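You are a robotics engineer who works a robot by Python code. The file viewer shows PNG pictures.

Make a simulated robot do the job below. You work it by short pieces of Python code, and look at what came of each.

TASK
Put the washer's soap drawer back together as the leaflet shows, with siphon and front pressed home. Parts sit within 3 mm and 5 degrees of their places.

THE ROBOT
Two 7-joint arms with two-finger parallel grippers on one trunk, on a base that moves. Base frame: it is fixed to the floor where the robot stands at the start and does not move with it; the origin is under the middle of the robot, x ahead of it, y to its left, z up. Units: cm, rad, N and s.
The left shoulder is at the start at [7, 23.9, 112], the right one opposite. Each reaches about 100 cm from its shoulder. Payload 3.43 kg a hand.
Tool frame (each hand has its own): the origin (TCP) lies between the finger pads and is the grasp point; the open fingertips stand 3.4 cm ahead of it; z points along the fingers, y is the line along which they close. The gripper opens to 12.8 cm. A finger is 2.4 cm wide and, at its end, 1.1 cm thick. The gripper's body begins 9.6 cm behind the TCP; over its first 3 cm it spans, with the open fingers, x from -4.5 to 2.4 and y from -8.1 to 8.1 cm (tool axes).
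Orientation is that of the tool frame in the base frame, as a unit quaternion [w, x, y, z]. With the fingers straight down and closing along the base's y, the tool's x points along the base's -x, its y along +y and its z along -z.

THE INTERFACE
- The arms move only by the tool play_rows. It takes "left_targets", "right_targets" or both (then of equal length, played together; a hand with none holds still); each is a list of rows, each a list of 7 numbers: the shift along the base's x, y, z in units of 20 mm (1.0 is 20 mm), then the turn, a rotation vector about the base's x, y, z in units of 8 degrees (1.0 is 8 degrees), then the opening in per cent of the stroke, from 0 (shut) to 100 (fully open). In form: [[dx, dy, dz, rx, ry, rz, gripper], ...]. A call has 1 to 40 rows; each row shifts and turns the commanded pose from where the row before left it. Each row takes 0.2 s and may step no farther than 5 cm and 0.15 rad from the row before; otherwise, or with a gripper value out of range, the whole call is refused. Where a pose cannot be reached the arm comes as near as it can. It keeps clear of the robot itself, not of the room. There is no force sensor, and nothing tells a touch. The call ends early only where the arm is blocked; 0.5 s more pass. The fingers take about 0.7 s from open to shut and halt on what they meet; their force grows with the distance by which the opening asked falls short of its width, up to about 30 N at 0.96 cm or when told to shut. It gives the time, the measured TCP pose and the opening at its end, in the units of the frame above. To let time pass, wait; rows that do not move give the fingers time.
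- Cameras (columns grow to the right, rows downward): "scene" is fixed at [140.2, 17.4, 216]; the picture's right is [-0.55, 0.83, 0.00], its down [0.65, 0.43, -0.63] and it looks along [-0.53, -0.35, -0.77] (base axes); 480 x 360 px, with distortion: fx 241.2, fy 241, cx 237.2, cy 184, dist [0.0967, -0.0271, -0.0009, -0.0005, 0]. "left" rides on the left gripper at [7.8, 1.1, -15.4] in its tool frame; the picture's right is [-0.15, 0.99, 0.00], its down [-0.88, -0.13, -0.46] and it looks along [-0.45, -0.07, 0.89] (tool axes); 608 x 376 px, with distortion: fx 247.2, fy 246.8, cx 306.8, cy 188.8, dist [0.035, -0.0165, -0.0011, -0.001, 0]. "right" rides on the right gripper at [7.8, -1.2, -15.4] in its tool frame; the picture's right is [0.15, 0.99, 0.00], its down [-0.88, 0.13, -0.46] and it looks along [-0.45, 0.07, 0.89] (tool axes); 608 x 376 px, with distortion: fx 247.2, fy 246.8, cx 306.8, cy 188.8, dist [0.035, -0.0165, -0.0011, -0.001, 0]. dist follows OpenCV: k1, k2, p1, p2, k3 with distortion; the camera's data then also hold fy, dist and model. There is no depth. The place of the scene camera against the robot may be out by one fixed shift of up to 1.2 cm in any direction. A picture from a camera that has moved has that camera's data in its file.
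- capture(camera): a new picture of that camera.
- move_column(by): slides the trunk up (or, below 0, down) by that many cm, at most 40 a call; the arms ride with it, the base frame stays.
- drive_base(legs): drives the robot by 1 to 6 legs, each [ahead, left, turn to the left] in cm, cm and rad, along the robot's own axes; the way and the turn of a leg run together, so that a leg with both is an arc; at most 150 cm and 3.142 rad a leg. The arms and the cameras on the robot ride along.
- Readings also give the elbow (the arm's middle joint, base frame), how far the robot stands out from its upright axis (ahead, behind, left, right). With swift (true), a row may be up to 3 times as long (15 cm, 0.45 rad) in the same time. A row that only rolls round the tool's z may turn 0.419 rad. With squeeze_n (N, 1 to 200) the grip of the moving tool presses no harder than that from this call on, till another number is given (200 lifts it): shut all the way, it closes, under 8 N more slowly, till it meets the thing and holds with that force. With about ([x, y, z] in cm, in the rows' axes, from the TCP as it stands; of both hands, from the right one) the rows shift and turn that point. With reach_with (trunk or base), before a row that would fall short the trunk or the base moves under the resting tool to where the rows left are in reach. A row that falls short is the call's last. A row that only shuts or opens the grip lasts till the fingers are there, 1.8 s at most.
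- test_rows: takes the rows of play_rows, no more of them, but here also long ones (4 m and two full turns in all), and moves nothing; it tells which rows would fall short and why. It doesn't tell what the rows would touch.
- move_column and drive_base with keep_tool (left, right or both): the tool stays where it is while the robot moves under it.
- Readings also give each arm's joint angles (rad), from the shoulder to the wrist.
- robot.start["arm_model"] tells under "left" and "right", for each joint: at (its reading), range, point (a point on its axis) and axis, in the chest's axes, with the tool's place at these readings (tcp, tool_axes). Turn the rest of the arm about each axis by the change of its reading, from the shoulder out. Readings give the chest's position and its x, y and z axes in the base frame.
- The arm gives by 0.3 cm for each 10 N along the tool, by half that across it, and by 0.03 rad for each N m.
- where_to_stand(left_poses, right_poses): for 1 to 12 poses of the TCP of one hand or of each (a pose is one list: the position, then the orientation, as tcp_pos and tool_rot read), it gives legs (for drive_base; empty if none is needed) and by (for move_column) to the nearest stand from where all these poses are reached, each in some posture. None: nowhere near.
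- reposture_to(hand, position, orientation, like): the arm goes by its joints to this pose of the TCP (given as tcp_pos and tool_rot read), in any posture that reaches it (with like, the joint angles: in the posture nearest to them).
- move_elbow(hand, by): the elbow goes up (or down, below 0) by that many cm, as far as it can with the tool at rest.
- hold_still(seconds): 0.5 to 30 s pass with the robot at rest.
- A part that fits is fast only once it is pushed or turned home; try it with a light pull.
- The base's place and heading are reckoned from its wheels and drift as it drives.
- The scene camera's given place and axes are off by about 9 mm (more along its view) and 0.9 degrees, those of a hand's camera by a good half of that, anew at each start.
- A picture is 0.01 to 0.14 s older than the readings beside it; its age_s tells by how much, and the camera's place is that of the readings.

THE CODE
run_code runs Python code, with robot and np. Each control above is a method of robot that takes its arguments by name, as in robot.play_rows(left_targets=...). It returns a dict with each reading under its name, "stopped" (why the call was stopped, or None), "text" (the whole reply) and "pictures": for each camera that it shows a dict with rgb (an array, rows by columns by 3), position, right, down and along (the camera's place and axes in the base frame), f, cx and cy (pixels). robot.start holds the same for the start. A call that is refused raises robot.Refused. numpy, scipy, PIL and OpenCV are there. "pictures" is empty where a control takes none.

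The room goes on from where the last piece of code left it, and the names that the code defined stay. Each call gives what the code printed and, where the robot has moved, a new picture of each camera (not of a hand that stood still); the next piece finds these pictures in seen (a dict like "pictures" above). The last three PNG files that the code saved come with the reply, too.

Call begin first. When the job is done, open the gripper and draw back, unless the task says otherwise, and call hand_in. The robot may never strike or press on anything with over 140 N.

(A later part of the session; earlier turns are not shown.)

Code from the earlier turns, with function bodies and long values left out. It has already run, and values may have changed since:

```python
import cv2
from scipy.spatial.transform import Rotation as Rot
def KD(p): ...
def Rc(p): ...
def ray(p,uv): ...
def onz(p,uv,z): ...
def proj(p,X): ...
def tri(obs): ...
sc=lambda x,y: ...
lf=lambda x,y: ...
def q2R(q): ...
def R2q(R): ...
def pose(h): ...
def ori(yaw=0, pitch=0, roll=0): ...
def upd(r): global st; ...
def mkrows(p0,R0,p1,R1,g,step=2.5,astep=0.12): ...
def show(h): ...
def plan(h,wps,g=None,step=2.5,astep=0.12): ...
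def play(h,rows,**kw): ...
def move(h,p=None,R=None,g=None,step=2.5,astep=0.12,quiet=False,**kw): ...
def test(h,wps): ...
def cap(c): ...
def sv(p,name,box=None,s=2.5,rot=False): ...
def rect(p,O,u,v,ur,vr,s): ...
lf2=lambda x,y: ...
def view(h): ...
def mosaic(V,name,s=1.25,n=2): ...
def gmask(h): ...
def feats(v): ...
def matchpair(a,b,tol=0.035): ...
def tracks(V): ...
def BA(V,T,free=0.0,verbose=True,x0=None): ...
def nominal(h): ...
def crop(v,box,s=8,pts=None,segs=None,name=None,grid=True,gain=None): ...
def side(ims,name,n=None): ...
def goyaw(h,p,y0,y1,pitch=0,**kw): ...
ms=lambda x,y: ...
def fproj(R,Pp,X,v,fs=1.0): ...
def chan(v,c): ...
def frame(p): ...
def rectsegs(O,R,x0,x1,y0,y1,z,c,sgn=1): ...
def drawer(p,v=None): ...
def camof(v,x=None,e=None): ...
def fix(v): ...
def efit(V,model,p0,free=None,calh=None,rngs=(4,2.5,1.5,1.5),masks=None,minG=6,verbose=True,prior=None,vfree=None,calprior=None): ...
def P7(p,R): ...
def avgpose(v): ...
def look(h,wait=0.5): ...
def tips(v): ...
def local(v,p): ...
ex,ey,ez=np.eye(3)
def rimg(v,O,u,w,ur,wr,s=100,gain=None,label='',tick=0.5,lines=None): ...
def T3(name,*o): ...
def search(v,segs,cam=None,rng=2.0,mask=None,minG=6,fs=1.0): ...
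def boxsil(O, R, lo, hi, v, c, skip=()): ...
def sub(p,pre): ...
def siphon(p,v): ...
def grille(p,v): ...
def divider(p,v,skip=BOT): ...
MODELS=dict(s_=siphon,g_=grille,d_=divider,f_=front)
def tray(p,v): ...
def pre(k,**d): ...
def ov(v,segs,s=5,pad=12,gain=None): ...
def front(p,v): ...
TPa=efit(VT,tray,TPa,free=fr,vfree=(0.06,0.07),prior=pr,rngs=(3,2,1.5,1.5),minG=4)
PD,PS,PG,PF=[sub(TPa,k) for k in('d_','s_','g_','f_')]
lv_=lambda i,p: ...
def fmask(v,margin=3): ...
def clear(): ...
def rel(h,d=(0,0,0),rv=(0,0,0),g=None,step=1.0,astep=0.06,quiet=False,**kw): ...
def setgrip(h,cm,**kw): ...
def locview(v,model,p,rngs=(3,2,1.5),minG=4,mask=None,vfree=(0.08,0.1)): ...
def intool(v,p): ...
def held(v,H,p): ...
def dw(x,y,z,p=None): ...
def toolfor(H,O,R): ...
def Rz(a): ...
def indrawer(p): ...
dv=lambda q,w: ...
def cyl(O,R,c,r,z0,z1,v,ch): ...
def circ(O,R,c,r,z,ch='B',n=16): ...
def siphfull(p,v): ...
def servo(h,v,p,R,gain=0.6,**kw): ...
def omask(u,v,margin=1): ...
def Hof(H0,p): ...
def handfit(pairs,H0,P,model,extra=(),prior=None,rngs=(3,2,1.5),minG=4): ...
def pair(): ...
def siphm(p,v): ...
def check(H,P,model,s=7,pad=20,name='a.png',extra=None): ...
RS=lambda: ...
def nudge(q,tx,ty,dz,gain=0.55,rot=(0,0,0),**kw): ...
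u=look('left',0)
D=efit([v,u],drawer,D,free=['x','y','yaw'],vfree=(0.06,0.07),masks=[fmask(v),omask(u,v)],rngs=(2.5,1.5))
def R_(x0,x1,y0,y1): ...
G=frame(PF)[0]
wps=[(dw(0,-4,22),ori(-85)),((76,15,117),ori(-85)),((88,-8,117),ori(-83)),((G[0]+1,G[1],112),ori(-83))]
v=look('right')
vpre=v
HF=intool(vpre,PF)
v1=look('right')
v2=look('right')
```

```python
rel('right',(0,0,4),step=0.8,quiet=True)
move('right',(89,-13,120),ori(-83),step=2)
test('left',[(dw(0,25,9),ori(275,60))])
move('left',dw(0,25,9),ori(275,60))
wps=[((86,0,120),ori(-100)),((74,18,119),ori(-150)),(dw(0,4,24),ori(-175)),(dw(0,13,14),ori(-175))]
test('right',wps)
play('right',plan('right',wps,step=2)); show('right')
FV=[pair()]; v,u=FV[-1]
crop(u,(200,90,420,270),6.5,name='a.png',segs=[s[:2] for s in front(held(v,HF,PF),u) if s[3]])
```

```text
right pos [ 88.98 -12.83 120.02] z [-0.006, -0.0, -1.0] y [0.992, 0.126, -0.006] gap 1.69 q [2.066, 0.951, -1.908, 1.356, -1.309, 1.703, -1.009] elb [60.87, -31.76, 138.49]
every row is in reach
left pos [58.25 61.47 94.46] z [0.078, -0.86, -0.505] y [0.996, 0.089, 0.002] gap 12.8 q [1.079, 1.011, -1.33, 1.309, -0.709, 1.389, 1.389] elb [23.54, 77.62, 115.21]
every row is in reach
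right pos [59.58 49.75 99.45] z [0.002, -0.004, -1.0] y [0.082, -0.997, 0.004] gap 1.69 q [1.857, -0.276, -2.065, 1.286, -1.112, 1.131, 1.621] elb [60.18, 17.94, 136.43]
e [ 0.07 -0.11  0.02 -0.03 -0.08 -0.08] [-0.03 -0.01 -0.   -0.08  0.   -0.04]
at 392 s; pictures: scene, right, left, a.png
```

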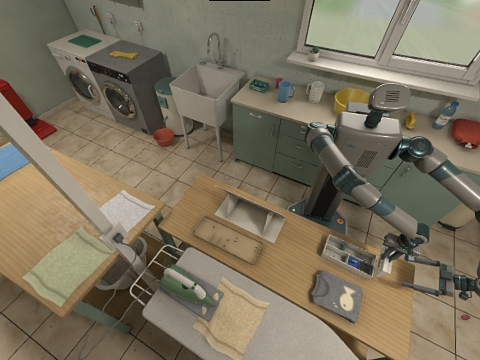

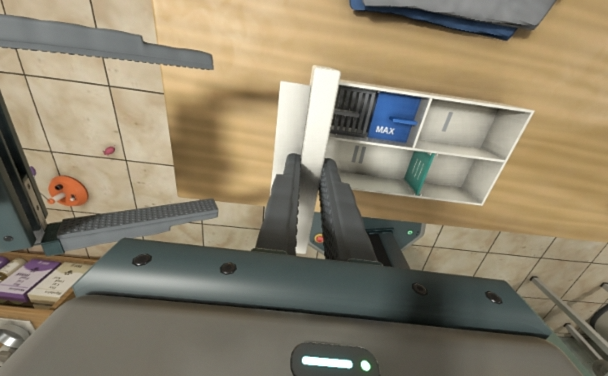

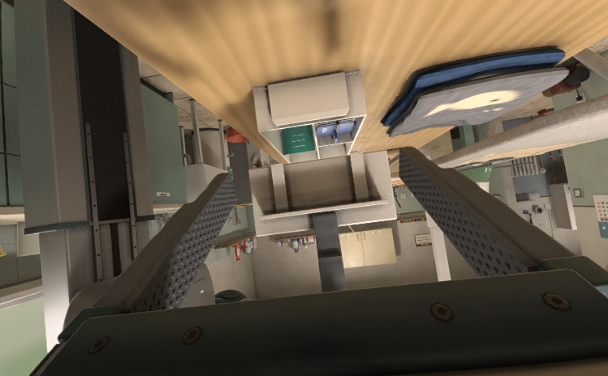

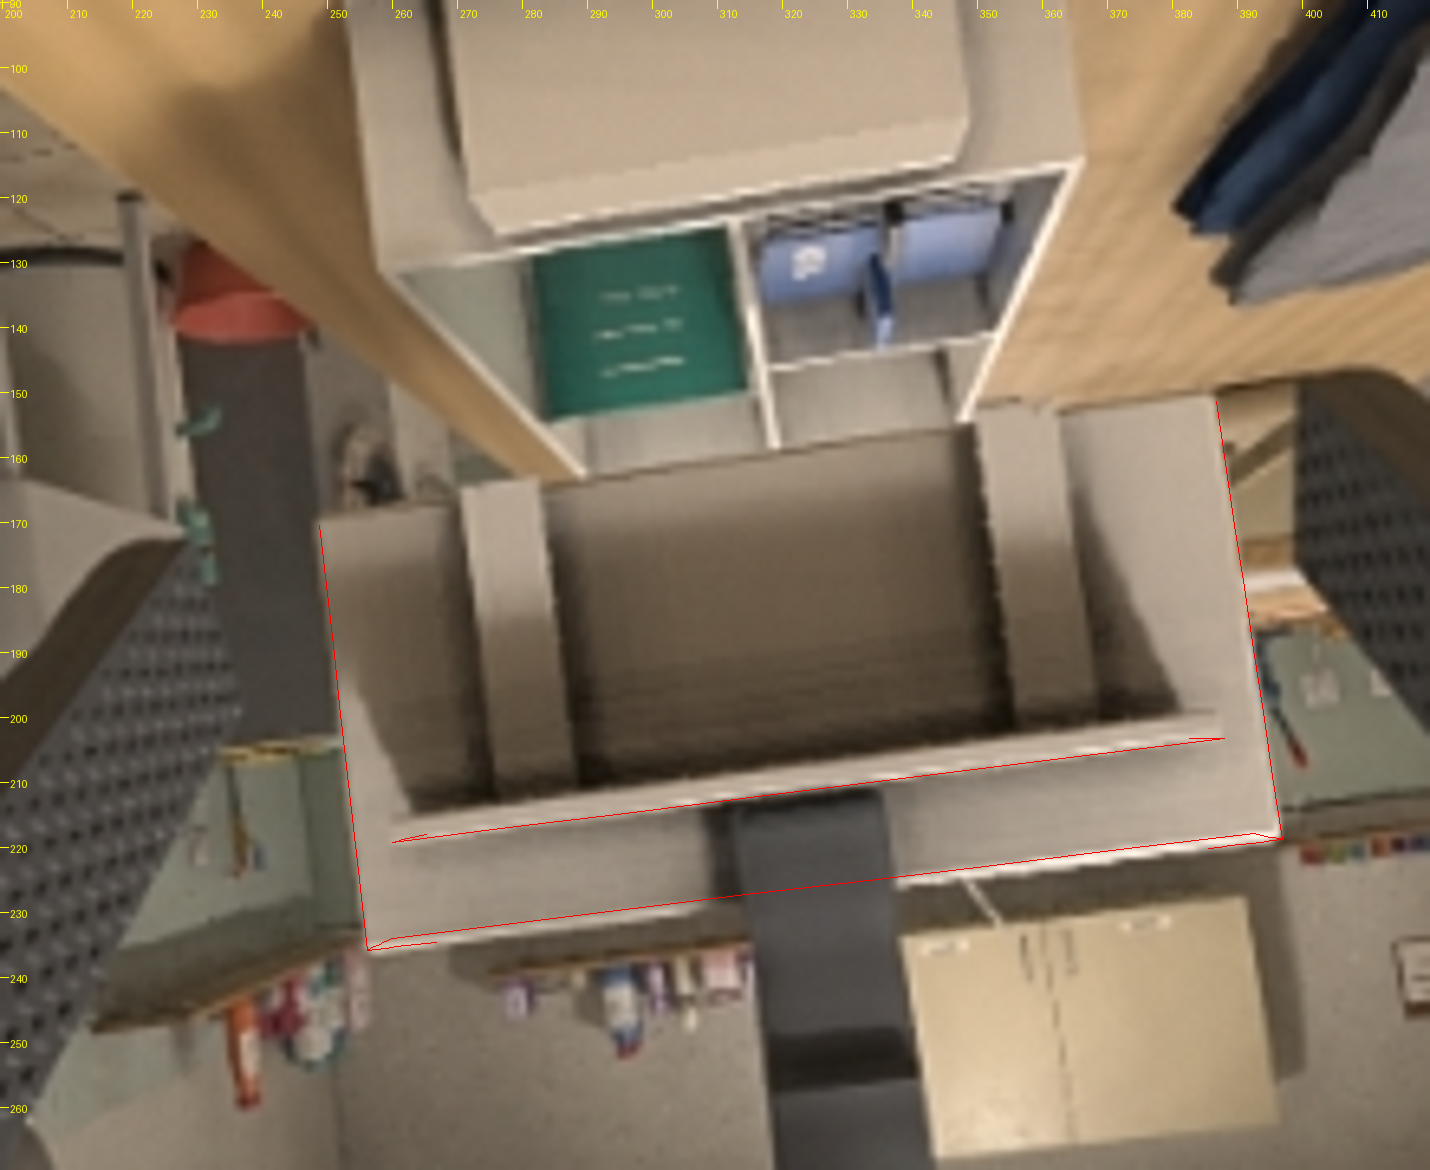

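```python
Rt=Rz(5)@Rot.from_euler('x',55,degrees=True).as_matrix()@ori(-180)
test('right',[(dw(0,9,13),Rt)])
move('right',dw(0,9,13),Rt,astep=0.08); print(clear())
FV.append(pair()); v,u=FV[-1]
crop(u,(200,90,420,270),6.5,name='a.png',gain=(1,99))
```

```text
every row is in reach
right pos [59.85 45.31 98.44] z [-0.071, 0.813, -0.577] y [0.046, -0.576, -0.816] gap 1.69 q [1.524, 0.316, -1.913, 1.916, -2.4, 0.391, 2.365] elb [70.01, -4.89, 123.49]
15.4
e [-0.05  0.01  0.06 -0.01  0.06 -0.04] [-0.03 -0.    0.   -0.05 -0.02 -0.04]
at 395 s; pictures: scene, right, a.png
```

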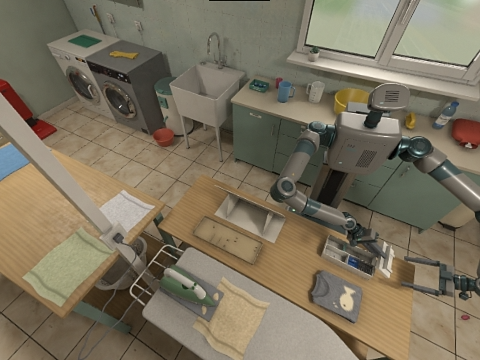

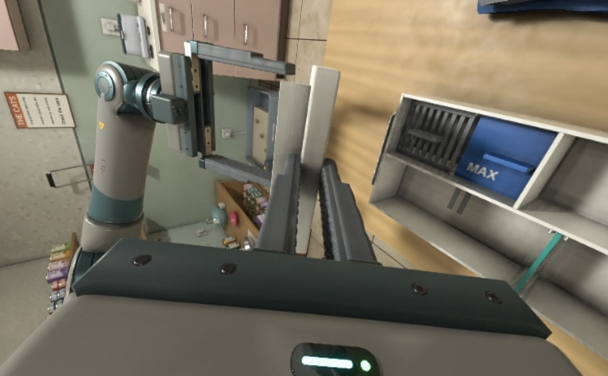

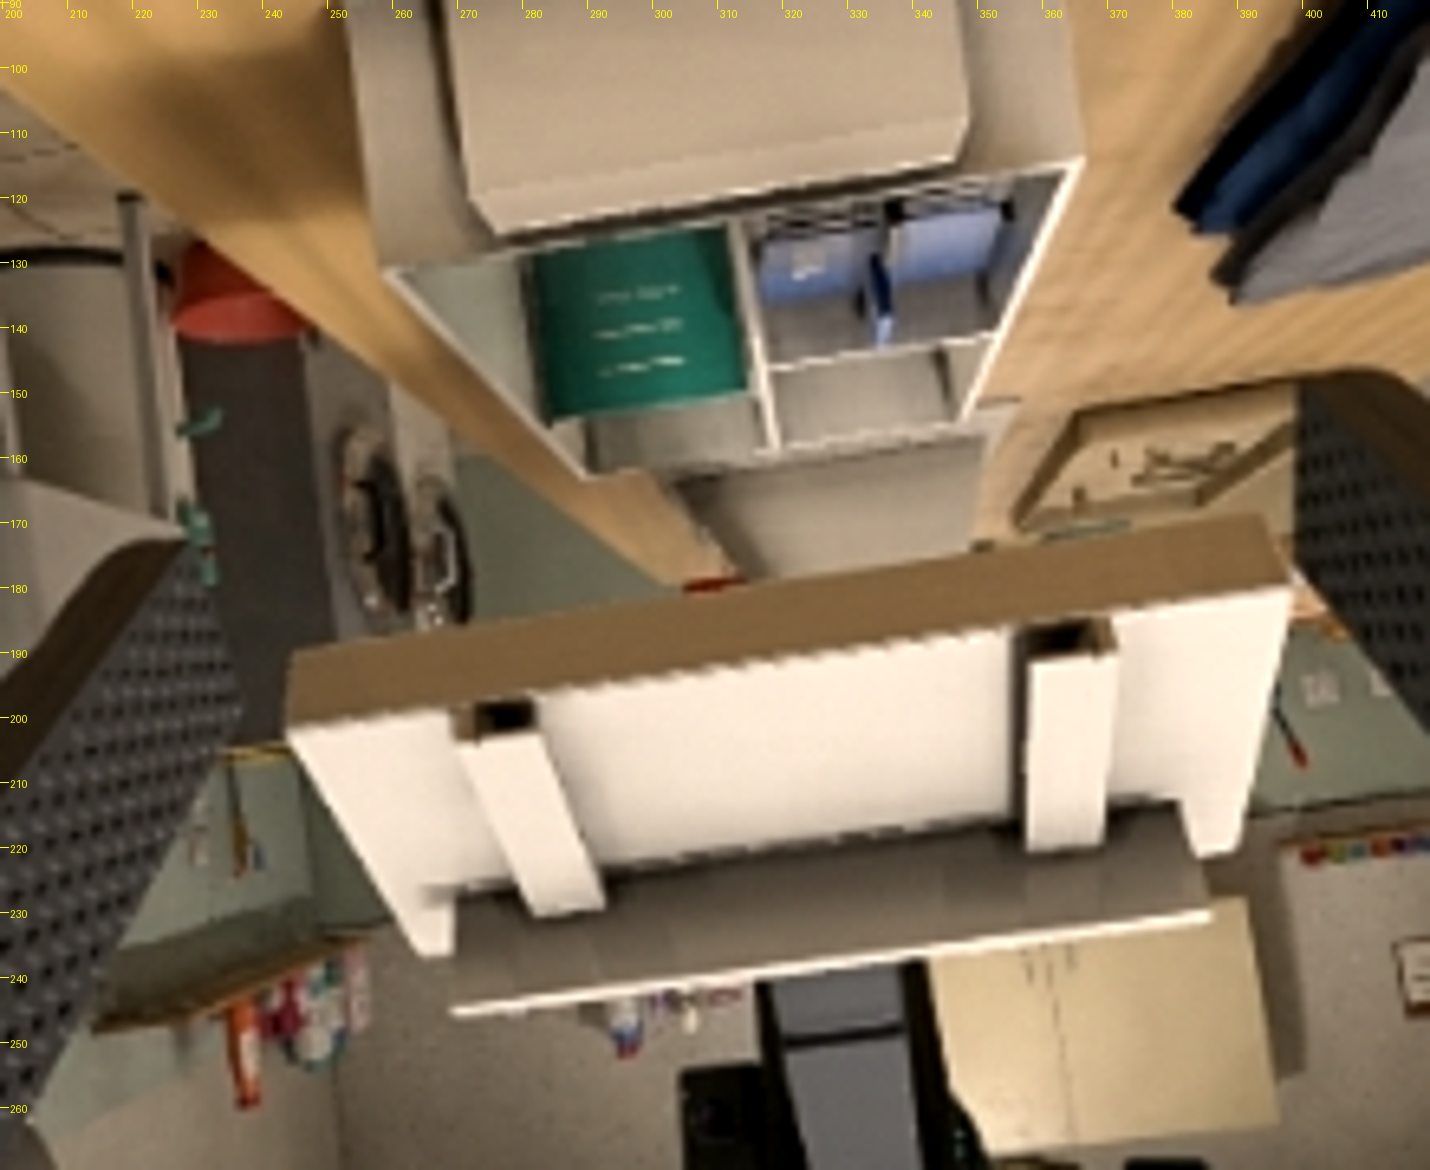

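```python
move('right',dw(0,9,14),ori(-175),astep=0.08)
move('right',dw(0,9,14),ori(-130)); FV.append(pair())
move('right',dw(0.3,9,14),ori(-85)); FV.append(pair())
PF.update(W=15.6,t=1.8,H=7.6,l=2.22,dl=1.85,Wl=13.0)
def frontbox(p,v):
    O,R=frame(p); W,t=p['W']/2,p['t']/2
    s=boxsil(O,R,(-W,-t,-p['H']),(W,t,0),v,'W')+boxsil(O,R,(-p['Wl']/2,-t-p['l'],-p['dl']-p['tl']),(p['Wl']/2,-t,-p['dl']),v,'W')
    return s
def wire(O,R,lo,hi,c='red'):
    b=np.array([lo,hi],float); s=[]
    for ax in range(3):
        a1,a2=[k for k in range(3) if k!=ax]
        for s1 in(0,1):
            for s2 in(0,1):
                A=np.zeros(3);A[a1]=b[s1,a1];A[a2]=b[s2,a2];B=A.copy();A[ax]=b[0,ax];B[ax]=b[1,ax]; s.append((O+R@A,O+R@B,None,'W'))
    return s
side([ov(u,frontbox(held(v,HF,PF),u),4.5,10) for v,u in FV],'a.png',2)
v,u=FV[-1]; rimg(local(u,held(v,HF,PF)),(5,0,0),ey,ez,(-4,2),(-9,1),110,(1,99)).save('b.png'); print(local(u,held(v,HF,PF))['position'])
```

```text
right pos [59.8  45.69 99.5 ] z [-0.006, 0.008, -1.0] y [0.09, -0.996, -0.008] gap 1.69 q [1.908, -0.197, -2.105, 1.44, -1.105, 1.051, 1.646] elb [61.5, 15.02, 138.5]
right pos [59.78 45.57 99.41] z [0.004, -0.0, -1.0] y [0.765, -0.643, 0.004] gap 1.69 q [1.843, -0.164, -2.016, 1.447, -1.218, 1.136, 0.915] elb [62.8, 13.85, 136.5]
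e [-0.   -0.04 -0.01 -0.02  0.01  0.02] [-0.02 -0.02  0.04 -0.    0.01  0.02]
right pos [60.   45.54 99.44] z [-0.007, 0.001, -1.0] y [0.996, 0.085, -0.007] gap 1.69 q [1.78, -0.14, -1.946, 1.435, -1.29, 1.203, 0.138] elb [63.73, 13.34, 134.43]
e [ 0.    0.05 -0.01  0.05 -0.   -0.02] [-0.03 -0.01  0.02 -0.04 -0.02 -0.04]
[-32.25   0.05  -3.05]
at 404 s; pictures: scene, right, a.png, b.png
```

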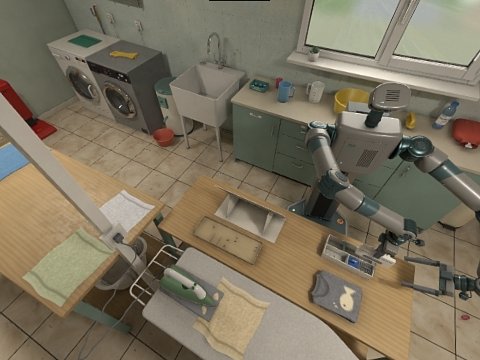

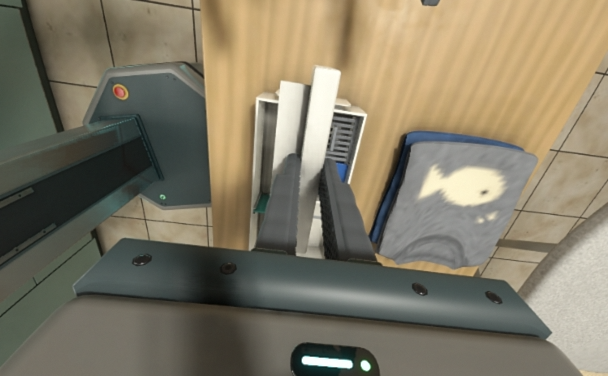

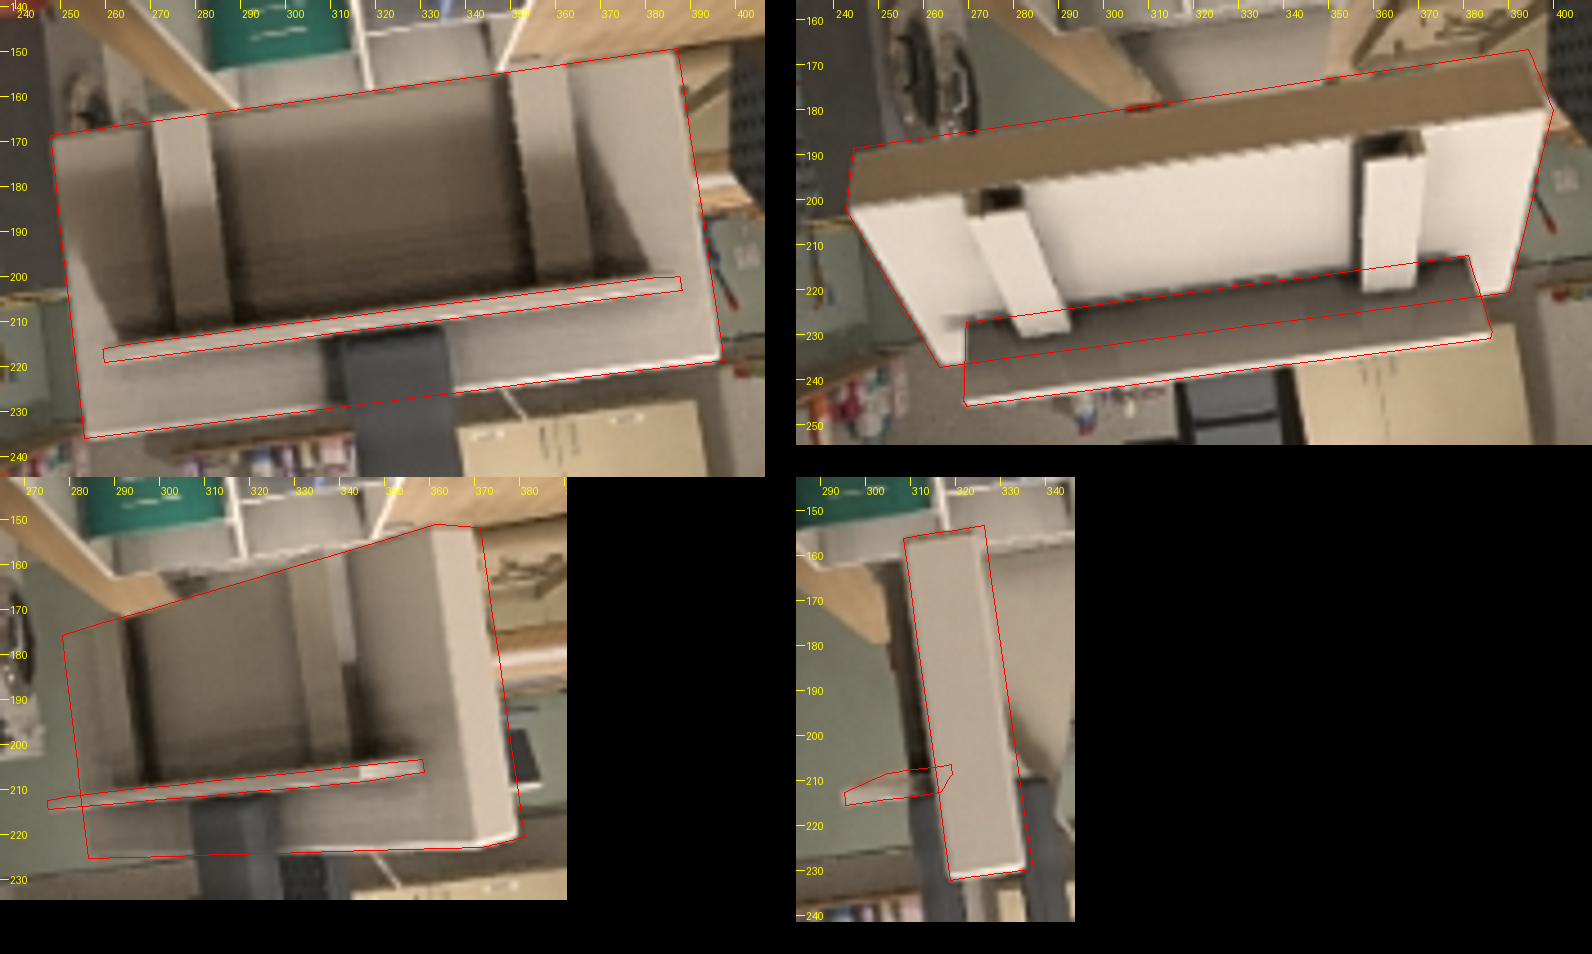

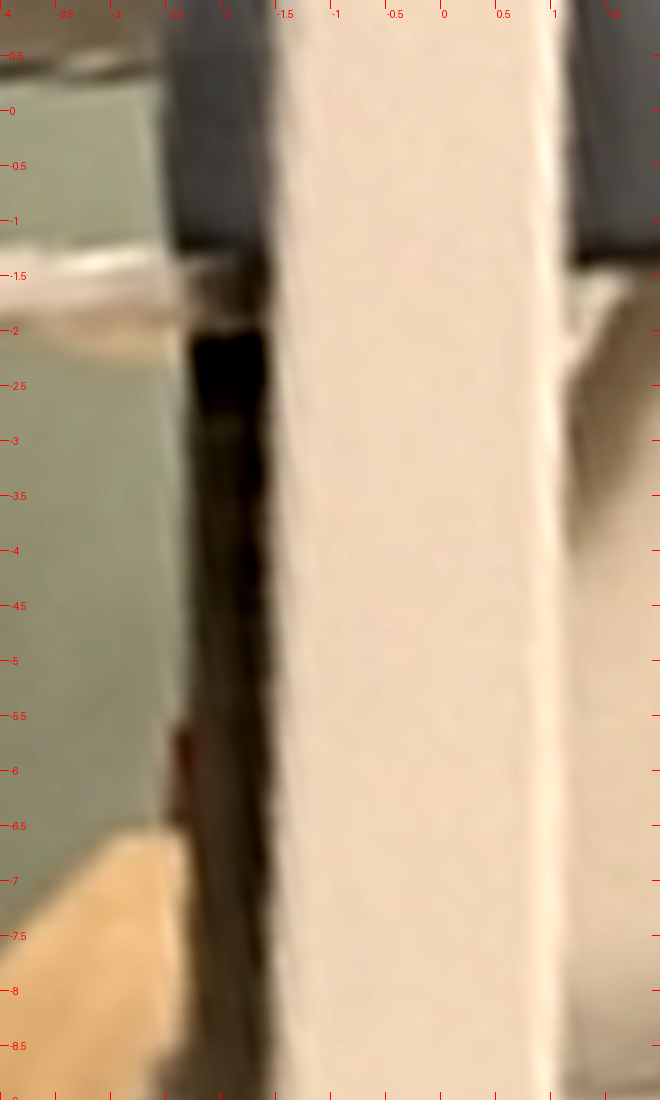

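```python
def hit(c,X,lo,hi):
    d=X-c; 
    with np.errstate(divide='ignore',invalid='ignore'):
        t1=(lo+0.02-c)/d; t2=(hi-0.02-c)/d
    tn=np.minimum(t1,t2).max(); tf=np.maximum(t1,t2).min(); return tn<tf and tn<1 and tf>0
_vc={}
def boxes_model(boxes,O,R,v,ch='L',n=3):
    cl=R.T@(v['position']-O); s=[]; B=[np.array(b,float) for b in boxes]
    key=(id(v),len(B),n); vis=_vc.get(key); new=vis is None; 
    if new: vis=[]
    for b in B:
        for ax in range(3):
            a1,a2=[k for k in range(3) if k!=ax]
            for s1 in(0,1):
                for s2 in(0,1):
                    A=np.zeros(3);A[a1]=b[s1,a1];A[a2]=b[s2,a2];E=A.copy();A[ax]=b[0,ax];E[ax]=b[1,ax]
                    m=n if abs(b[1,ax]-b[0,ax])>3 else 1
                    for k in range(m):
                        a=A+(E-A)*k/m; e=A+(E-A)*(k+1)/m
                        if new: vis.append(not any(hit(cl,a+(e-a)*t,c[0],c[1]) for c in B for t in(.1,.5,.9)))
                        s.append((O+R@a,O+R@e,None,ch if vis[len(s)] else None))
    _vc[key]=vis
    return s
def fboxes(p):
    W,t=p['W']/2,p['t']/2; zl=-p['dl']-p['tl']
    return [((-W,-t,-p['H']),(W,t,0)),((-p['Wl']/2,-t-p['l'],zl),(p['Wl']/2,-t,-p['dl'])),((p['hi'],-t-p['hd'],-p['Hh']),(p['ho'],-t,zl)),((-p['ho'],-t-p['hd'],-p['Hh']),(-p['hi'],-t,zl))]
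def frontm(p,v):
    O,R=frame(p); return boxes_model(fboxes(p),O,R,v)
PF.update(H=7.5,hi=3.65,ho=4.95,hd=0.7,Hh=7.5,tl=0.3)
_vc.clear()
HF2,PF2=handfit(FV,HF,PF,frontm,extra=('W','t','H','l','dl','hi','ho','hd','Hh'),rngs=(2.2,1.5,1.2,1.2),minG=5)
side([ov(u,frontm(held(v,HF2,PF2),u),4.5,10) for v,u in FV],'a.png',2)
v,u=FV[1]; q=held(v,HF2,PF2); a=rimg(local(u,q),(0,0,-PF2['Hh']),ex,ey,(-6,6),(-2.5,1.5),125,(1,70))
v,u=FV[3]; q=held(v,HF2,PF2); b=rimg(local(u,q),(-5,0,0),ez,ey,(-9,3),(-2.5,1.5),125,(1,99)); side([a,b],'b.png',1)
```

```text
hx=-0.009(0.004) hy=-0.050(0.003) hz=-0.044(0.008) ax=-0.125(0.063) ay=-0.363(0.039) az=-0.365(0.032) W=15.496(0.010) t=1.689(0.005) H=7.667(0.011) l=2.300(0.005) dl=1.960(0.009) hi=3.685(0.007) ho=4.994(0.007) hd=0.727(0.010) Hh=7.669(0.018)
 n [166, 325, 131, 225, 163, 207, 165, 57] mad [0.26, 0.18, 0.39, 0.21, 0.21, 0.2, 0.18, 0.3]
at 404 s; pictures: a.png, b.png
```

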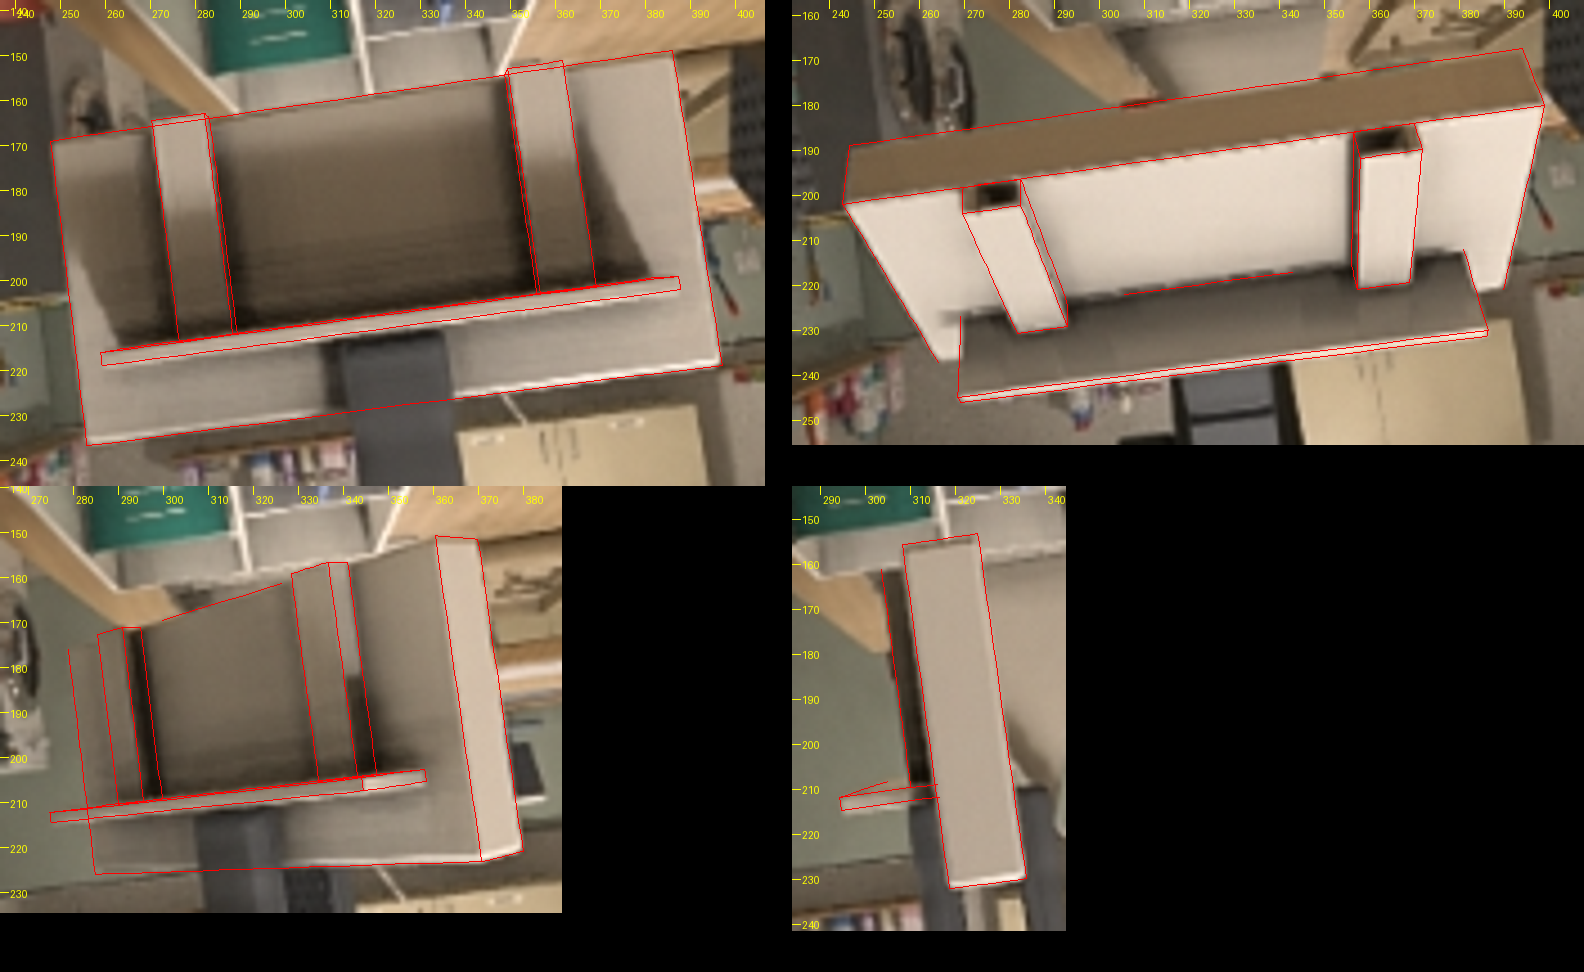

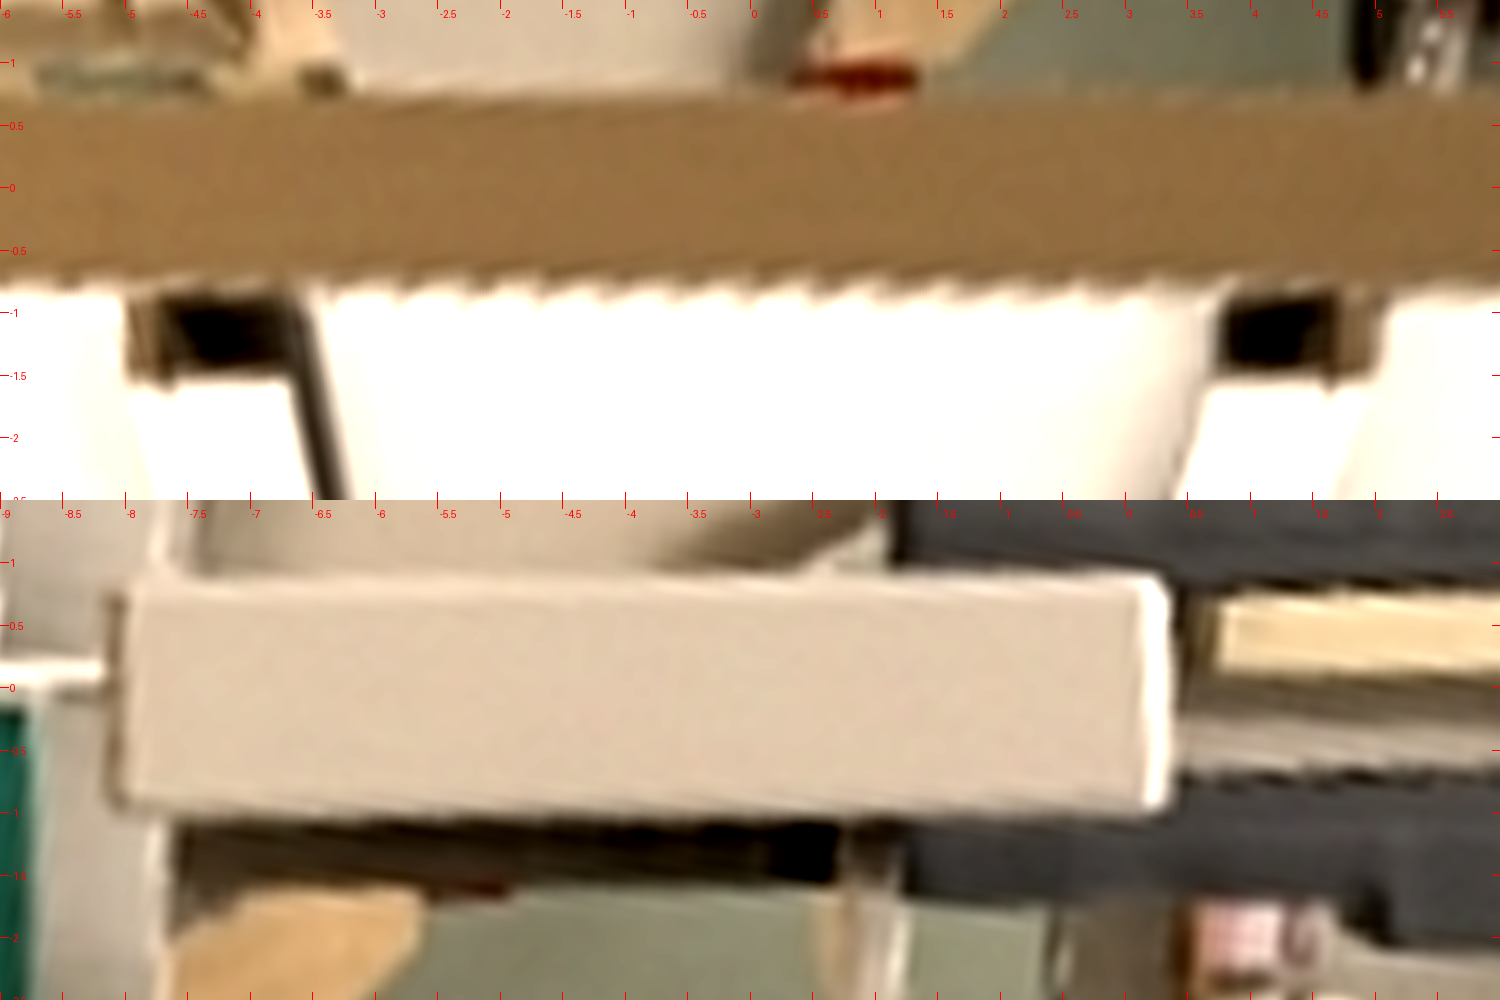

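```python
HF,PF=HF2,PF2
def hullmask(m,w,q,margin=2):
    O,R=frame(q); m=m.copy(); k=np.full_like(m,255)
    for lo,hi in fboxes(q):
        pts=np.array([[a,b,c] for a in(lo[0],hi[0]) for b in(lo[1],hi[1]) for c in(lo[2],hi[2])])
        cv2.fillConvexPoly(k,cv2.convexHull(proj(w,O+pts@R.T).astype(np.float32)).astype(np.int32).reshape(-1,2),0)
    return m&cv2.erode(k,np.ones((2*margin+1,)*2,np.uint8))
move('left',dw(0,27,6),ori(275,42))
move('right',dw(0,10,14),ori(-40))
uref=look('left'); 
p,R=toolfor(HF,dw(0,14.2,9.2),Rz(D['yaw'])); test('right',[(p,R),(p-[0,0,8],R)])
move('right',p,R,step=1.5)
def fcheck(name='a.png',left=True):
    v=look('right'); q=held(v,HF,PF); m=hullmask(fmask(v),v,q)
    efit([v],drawer,D,free=[],vfree=(0.08,0.1),rngs=(3,2,1.5),masks=[m],minG=4); q=held(v,HF,PF)
    p,a=indrawer(q); O,R=frame(D); o,r=frame(q); b=R.T@(o+r@[0,0,-PF['H']]-O)
    print(' e',v['e'],'top',p,'ang',a,'bottom',b,'gap',v['gap'])
    u=look('left',0); _vc.clear()
    dr=[s for s in drawer(D)[:4]]
    side([crop(v,(180,40,480,270),2.9,segs=[s[:2] for s in frontm(q,v)+dr if s[3]]),crop(u,(215,100,415,270),3.9,segs=[s[:2] for s in frontm(q,u)+dr if s[3]])],name)
    return v,u,q
v,u,q=fcheck()
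```

```text
left pos [58.27 63.42 91.52] z [0.059, -0.668, -0.742] y [0.996, 0.089, -0.001] gap 12.8 q [1.176, 1.033, -1.414, 1.424, -0.993, 1.3, 1.553] elb [23.6, 78.3, 117.2]
right pos [59.71 46.53 99.47] z [0.004, 0.005, -1.0] y [0.636, 0.771, 0.006] gap 1.69 q [1.742, -0.145, -1.871, 1.41, -1.351, 1.276, -0.639] elb [63.82, 13.8, 132.44]
every row is in reach
right pos [59.11 50.91 96.44] z [-0.002, -0.008, -1.0] y [-0.082, 0.997, -0.008] gap 1.69 q [1.639, -0.251, -1.843, 1.22, -1.407, 1.326, -1.468] elb [61.54, 17.69, 128.07]

 n [376] mad [0.1]
 e [-0.    0.04 -0.    0.03  0.   -0.05] top [-0.11 14.3   9.19] ang [-0.04 -0.08 -0.38] bottom [-0.1  14.29  1.52] gap 1.69
at 410 s; pictures: scene, right, left, a.png
```

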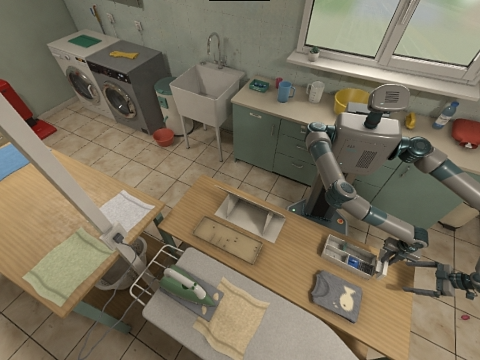

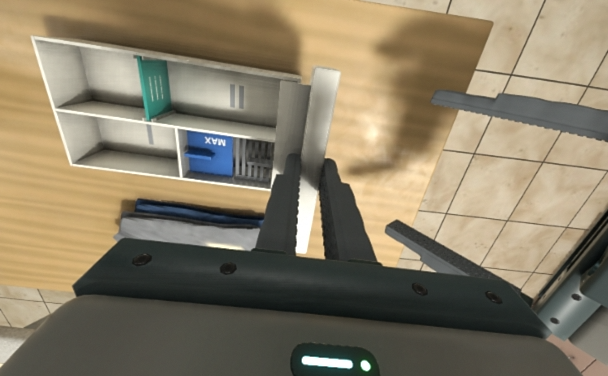

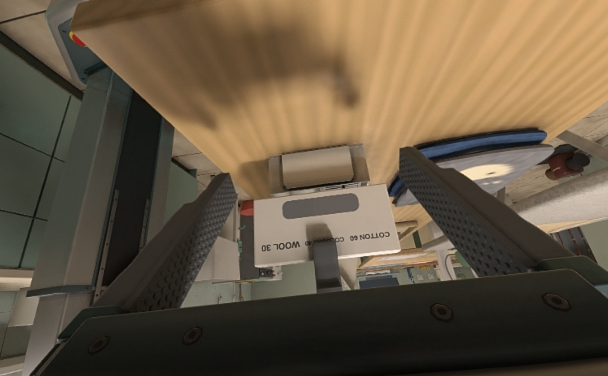

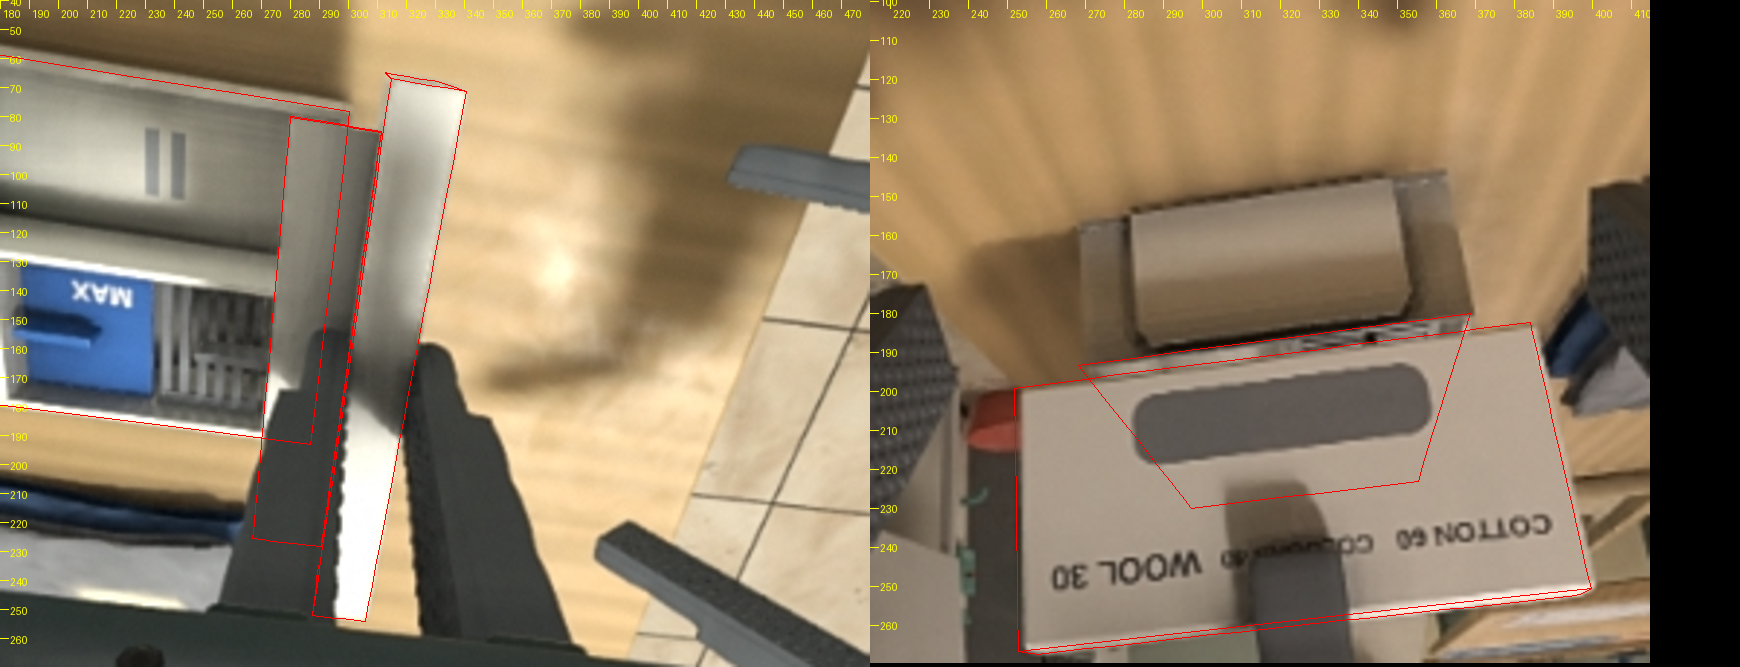

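```python
nudge(q,0,14.21,-0.6,gain=0.7,rot=(0,0,0.33),step=0.2); v,u,q=fcheck()
nudge(q,0,14.21,-0.55,gain=0.55,step=0.2); v,u,q=fcheck('b.png')
```

```text
nudge [ 0.08 -0.05 -0.6 ]

 n [379] mad [0.08]
 e [-0.03 -0.04  0.02 -0.01  0.04 -0.11] top [-0.05 14.29  8.57] ang [-0.09 -0.05  0.14] bottom [-0.04 14.28  0.9 ] gap 1.69
nudge [ 0.03 -0.04 -0.55]

 n [383] mad [0.08]
 e [-0.05  0.08  0.03 -0.02  0.03 -0.07] top [-0.06 14.22  8.06] ang [-0.04 -0.03  0.14] bottom [-0.06 14.21  0.39] gap 1.69
at 413 s; pictures: scene, right, a.png, b.png
```

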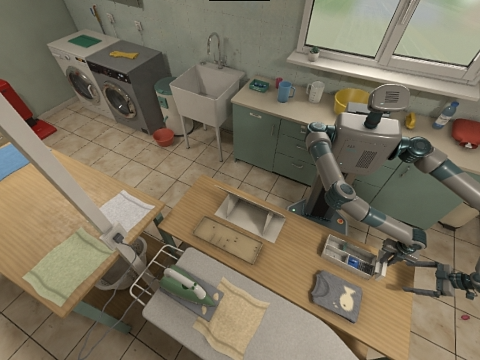

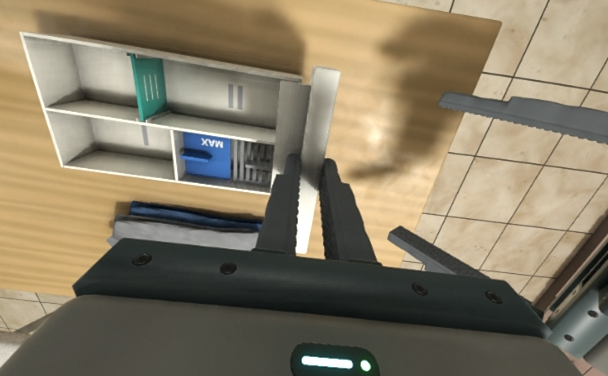

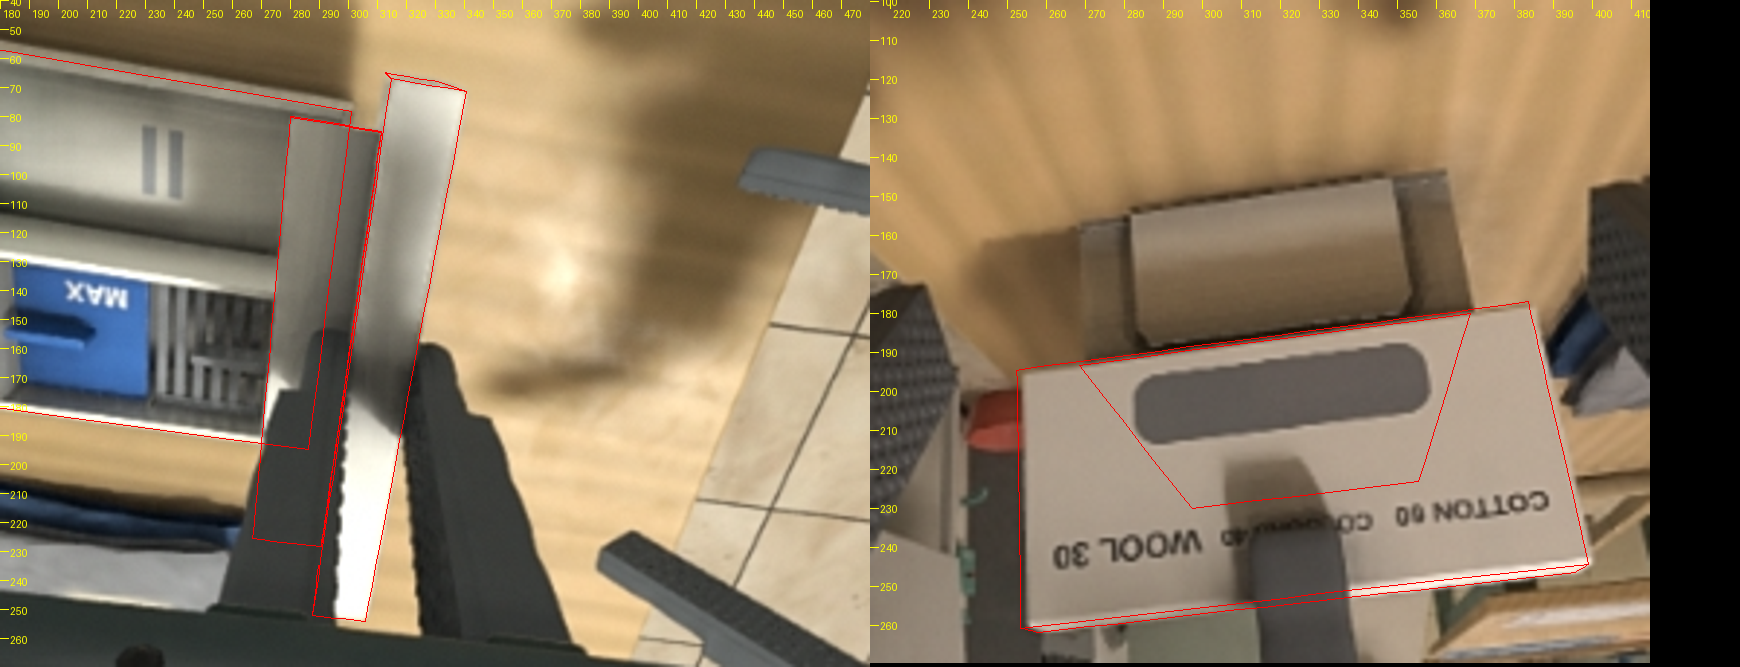

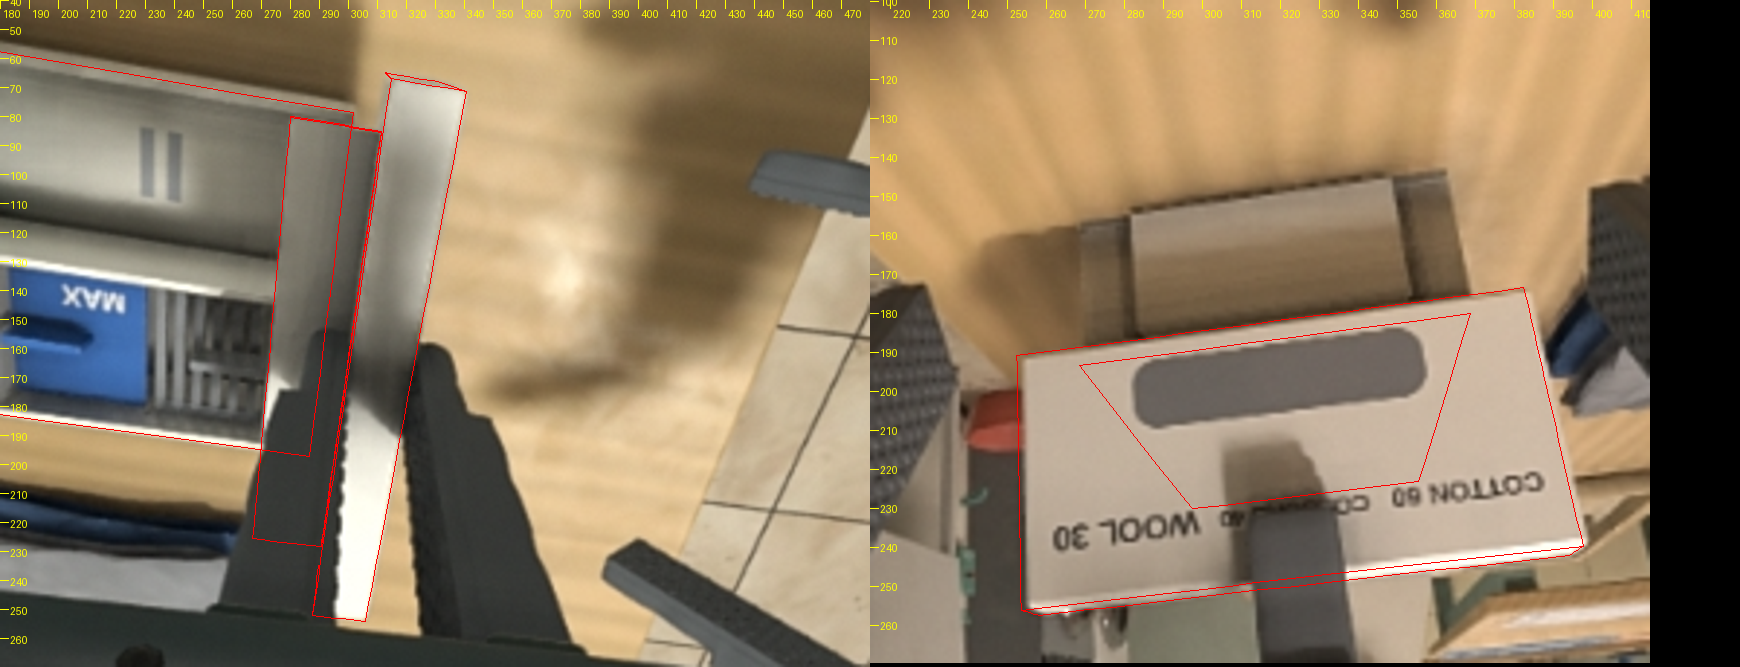

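```python
for dz in(-0.5,-0.5,-0.6,-0.8):
    z0=indrawer(q)[0][2]
    nudge(q,0,14.2,dz,step=0.12,gain=0.4); v,u,q=fcheck()
    if indrawer(q)[0][2]>z0+dz+0.17: print('caught'); break
```

```text
nudge [ 0.02 -0.   -0.5 ]

 n [379] mad [0.08]
 e [-0.05  0.1   0.05 -0.    0.05 -0.07] top [-0.   14.23  7.51] ang [-0.05 -0.05  0.15] bottom [ 0.   14.22 -0.16] gap 1.69
nudge [ 0.   -0.01 -0.5 ]

 n [388] mad [0.09]
 e [-0.04  0.02 -0.01 -0.03  0.08  0.  ] top [-0.03 14.31  7.01] ang [-0.15 -0.07  0.08] bottom [-0.02 14.29 -0.65] gap 1.69
nudge [ 0.02 -0.04 -0.6 ]

 n [384] mad [0.16]
 e [ 0.03  0.07 -0.04  0.02  0.05 -0.07] top [-0.04 14.18  6.4 ] ang [-0.1  -0.07  0.1 ] bottom [-0.03 14.16 -1.26] gap 1.69
nudge [ 0.02  0.01 -0.8 ]

 n [375] mad [0.09]
 e [-0.08 -0.01  0.   -0.01  0.05 -0.11] top [ 0.03 14.14  5.56] ang [-0.11 -0.05  0.05] bottom [ 0.04 14.13 -2.11] gap 1.69
at 421 s; pictures: scene, right, a.png
```

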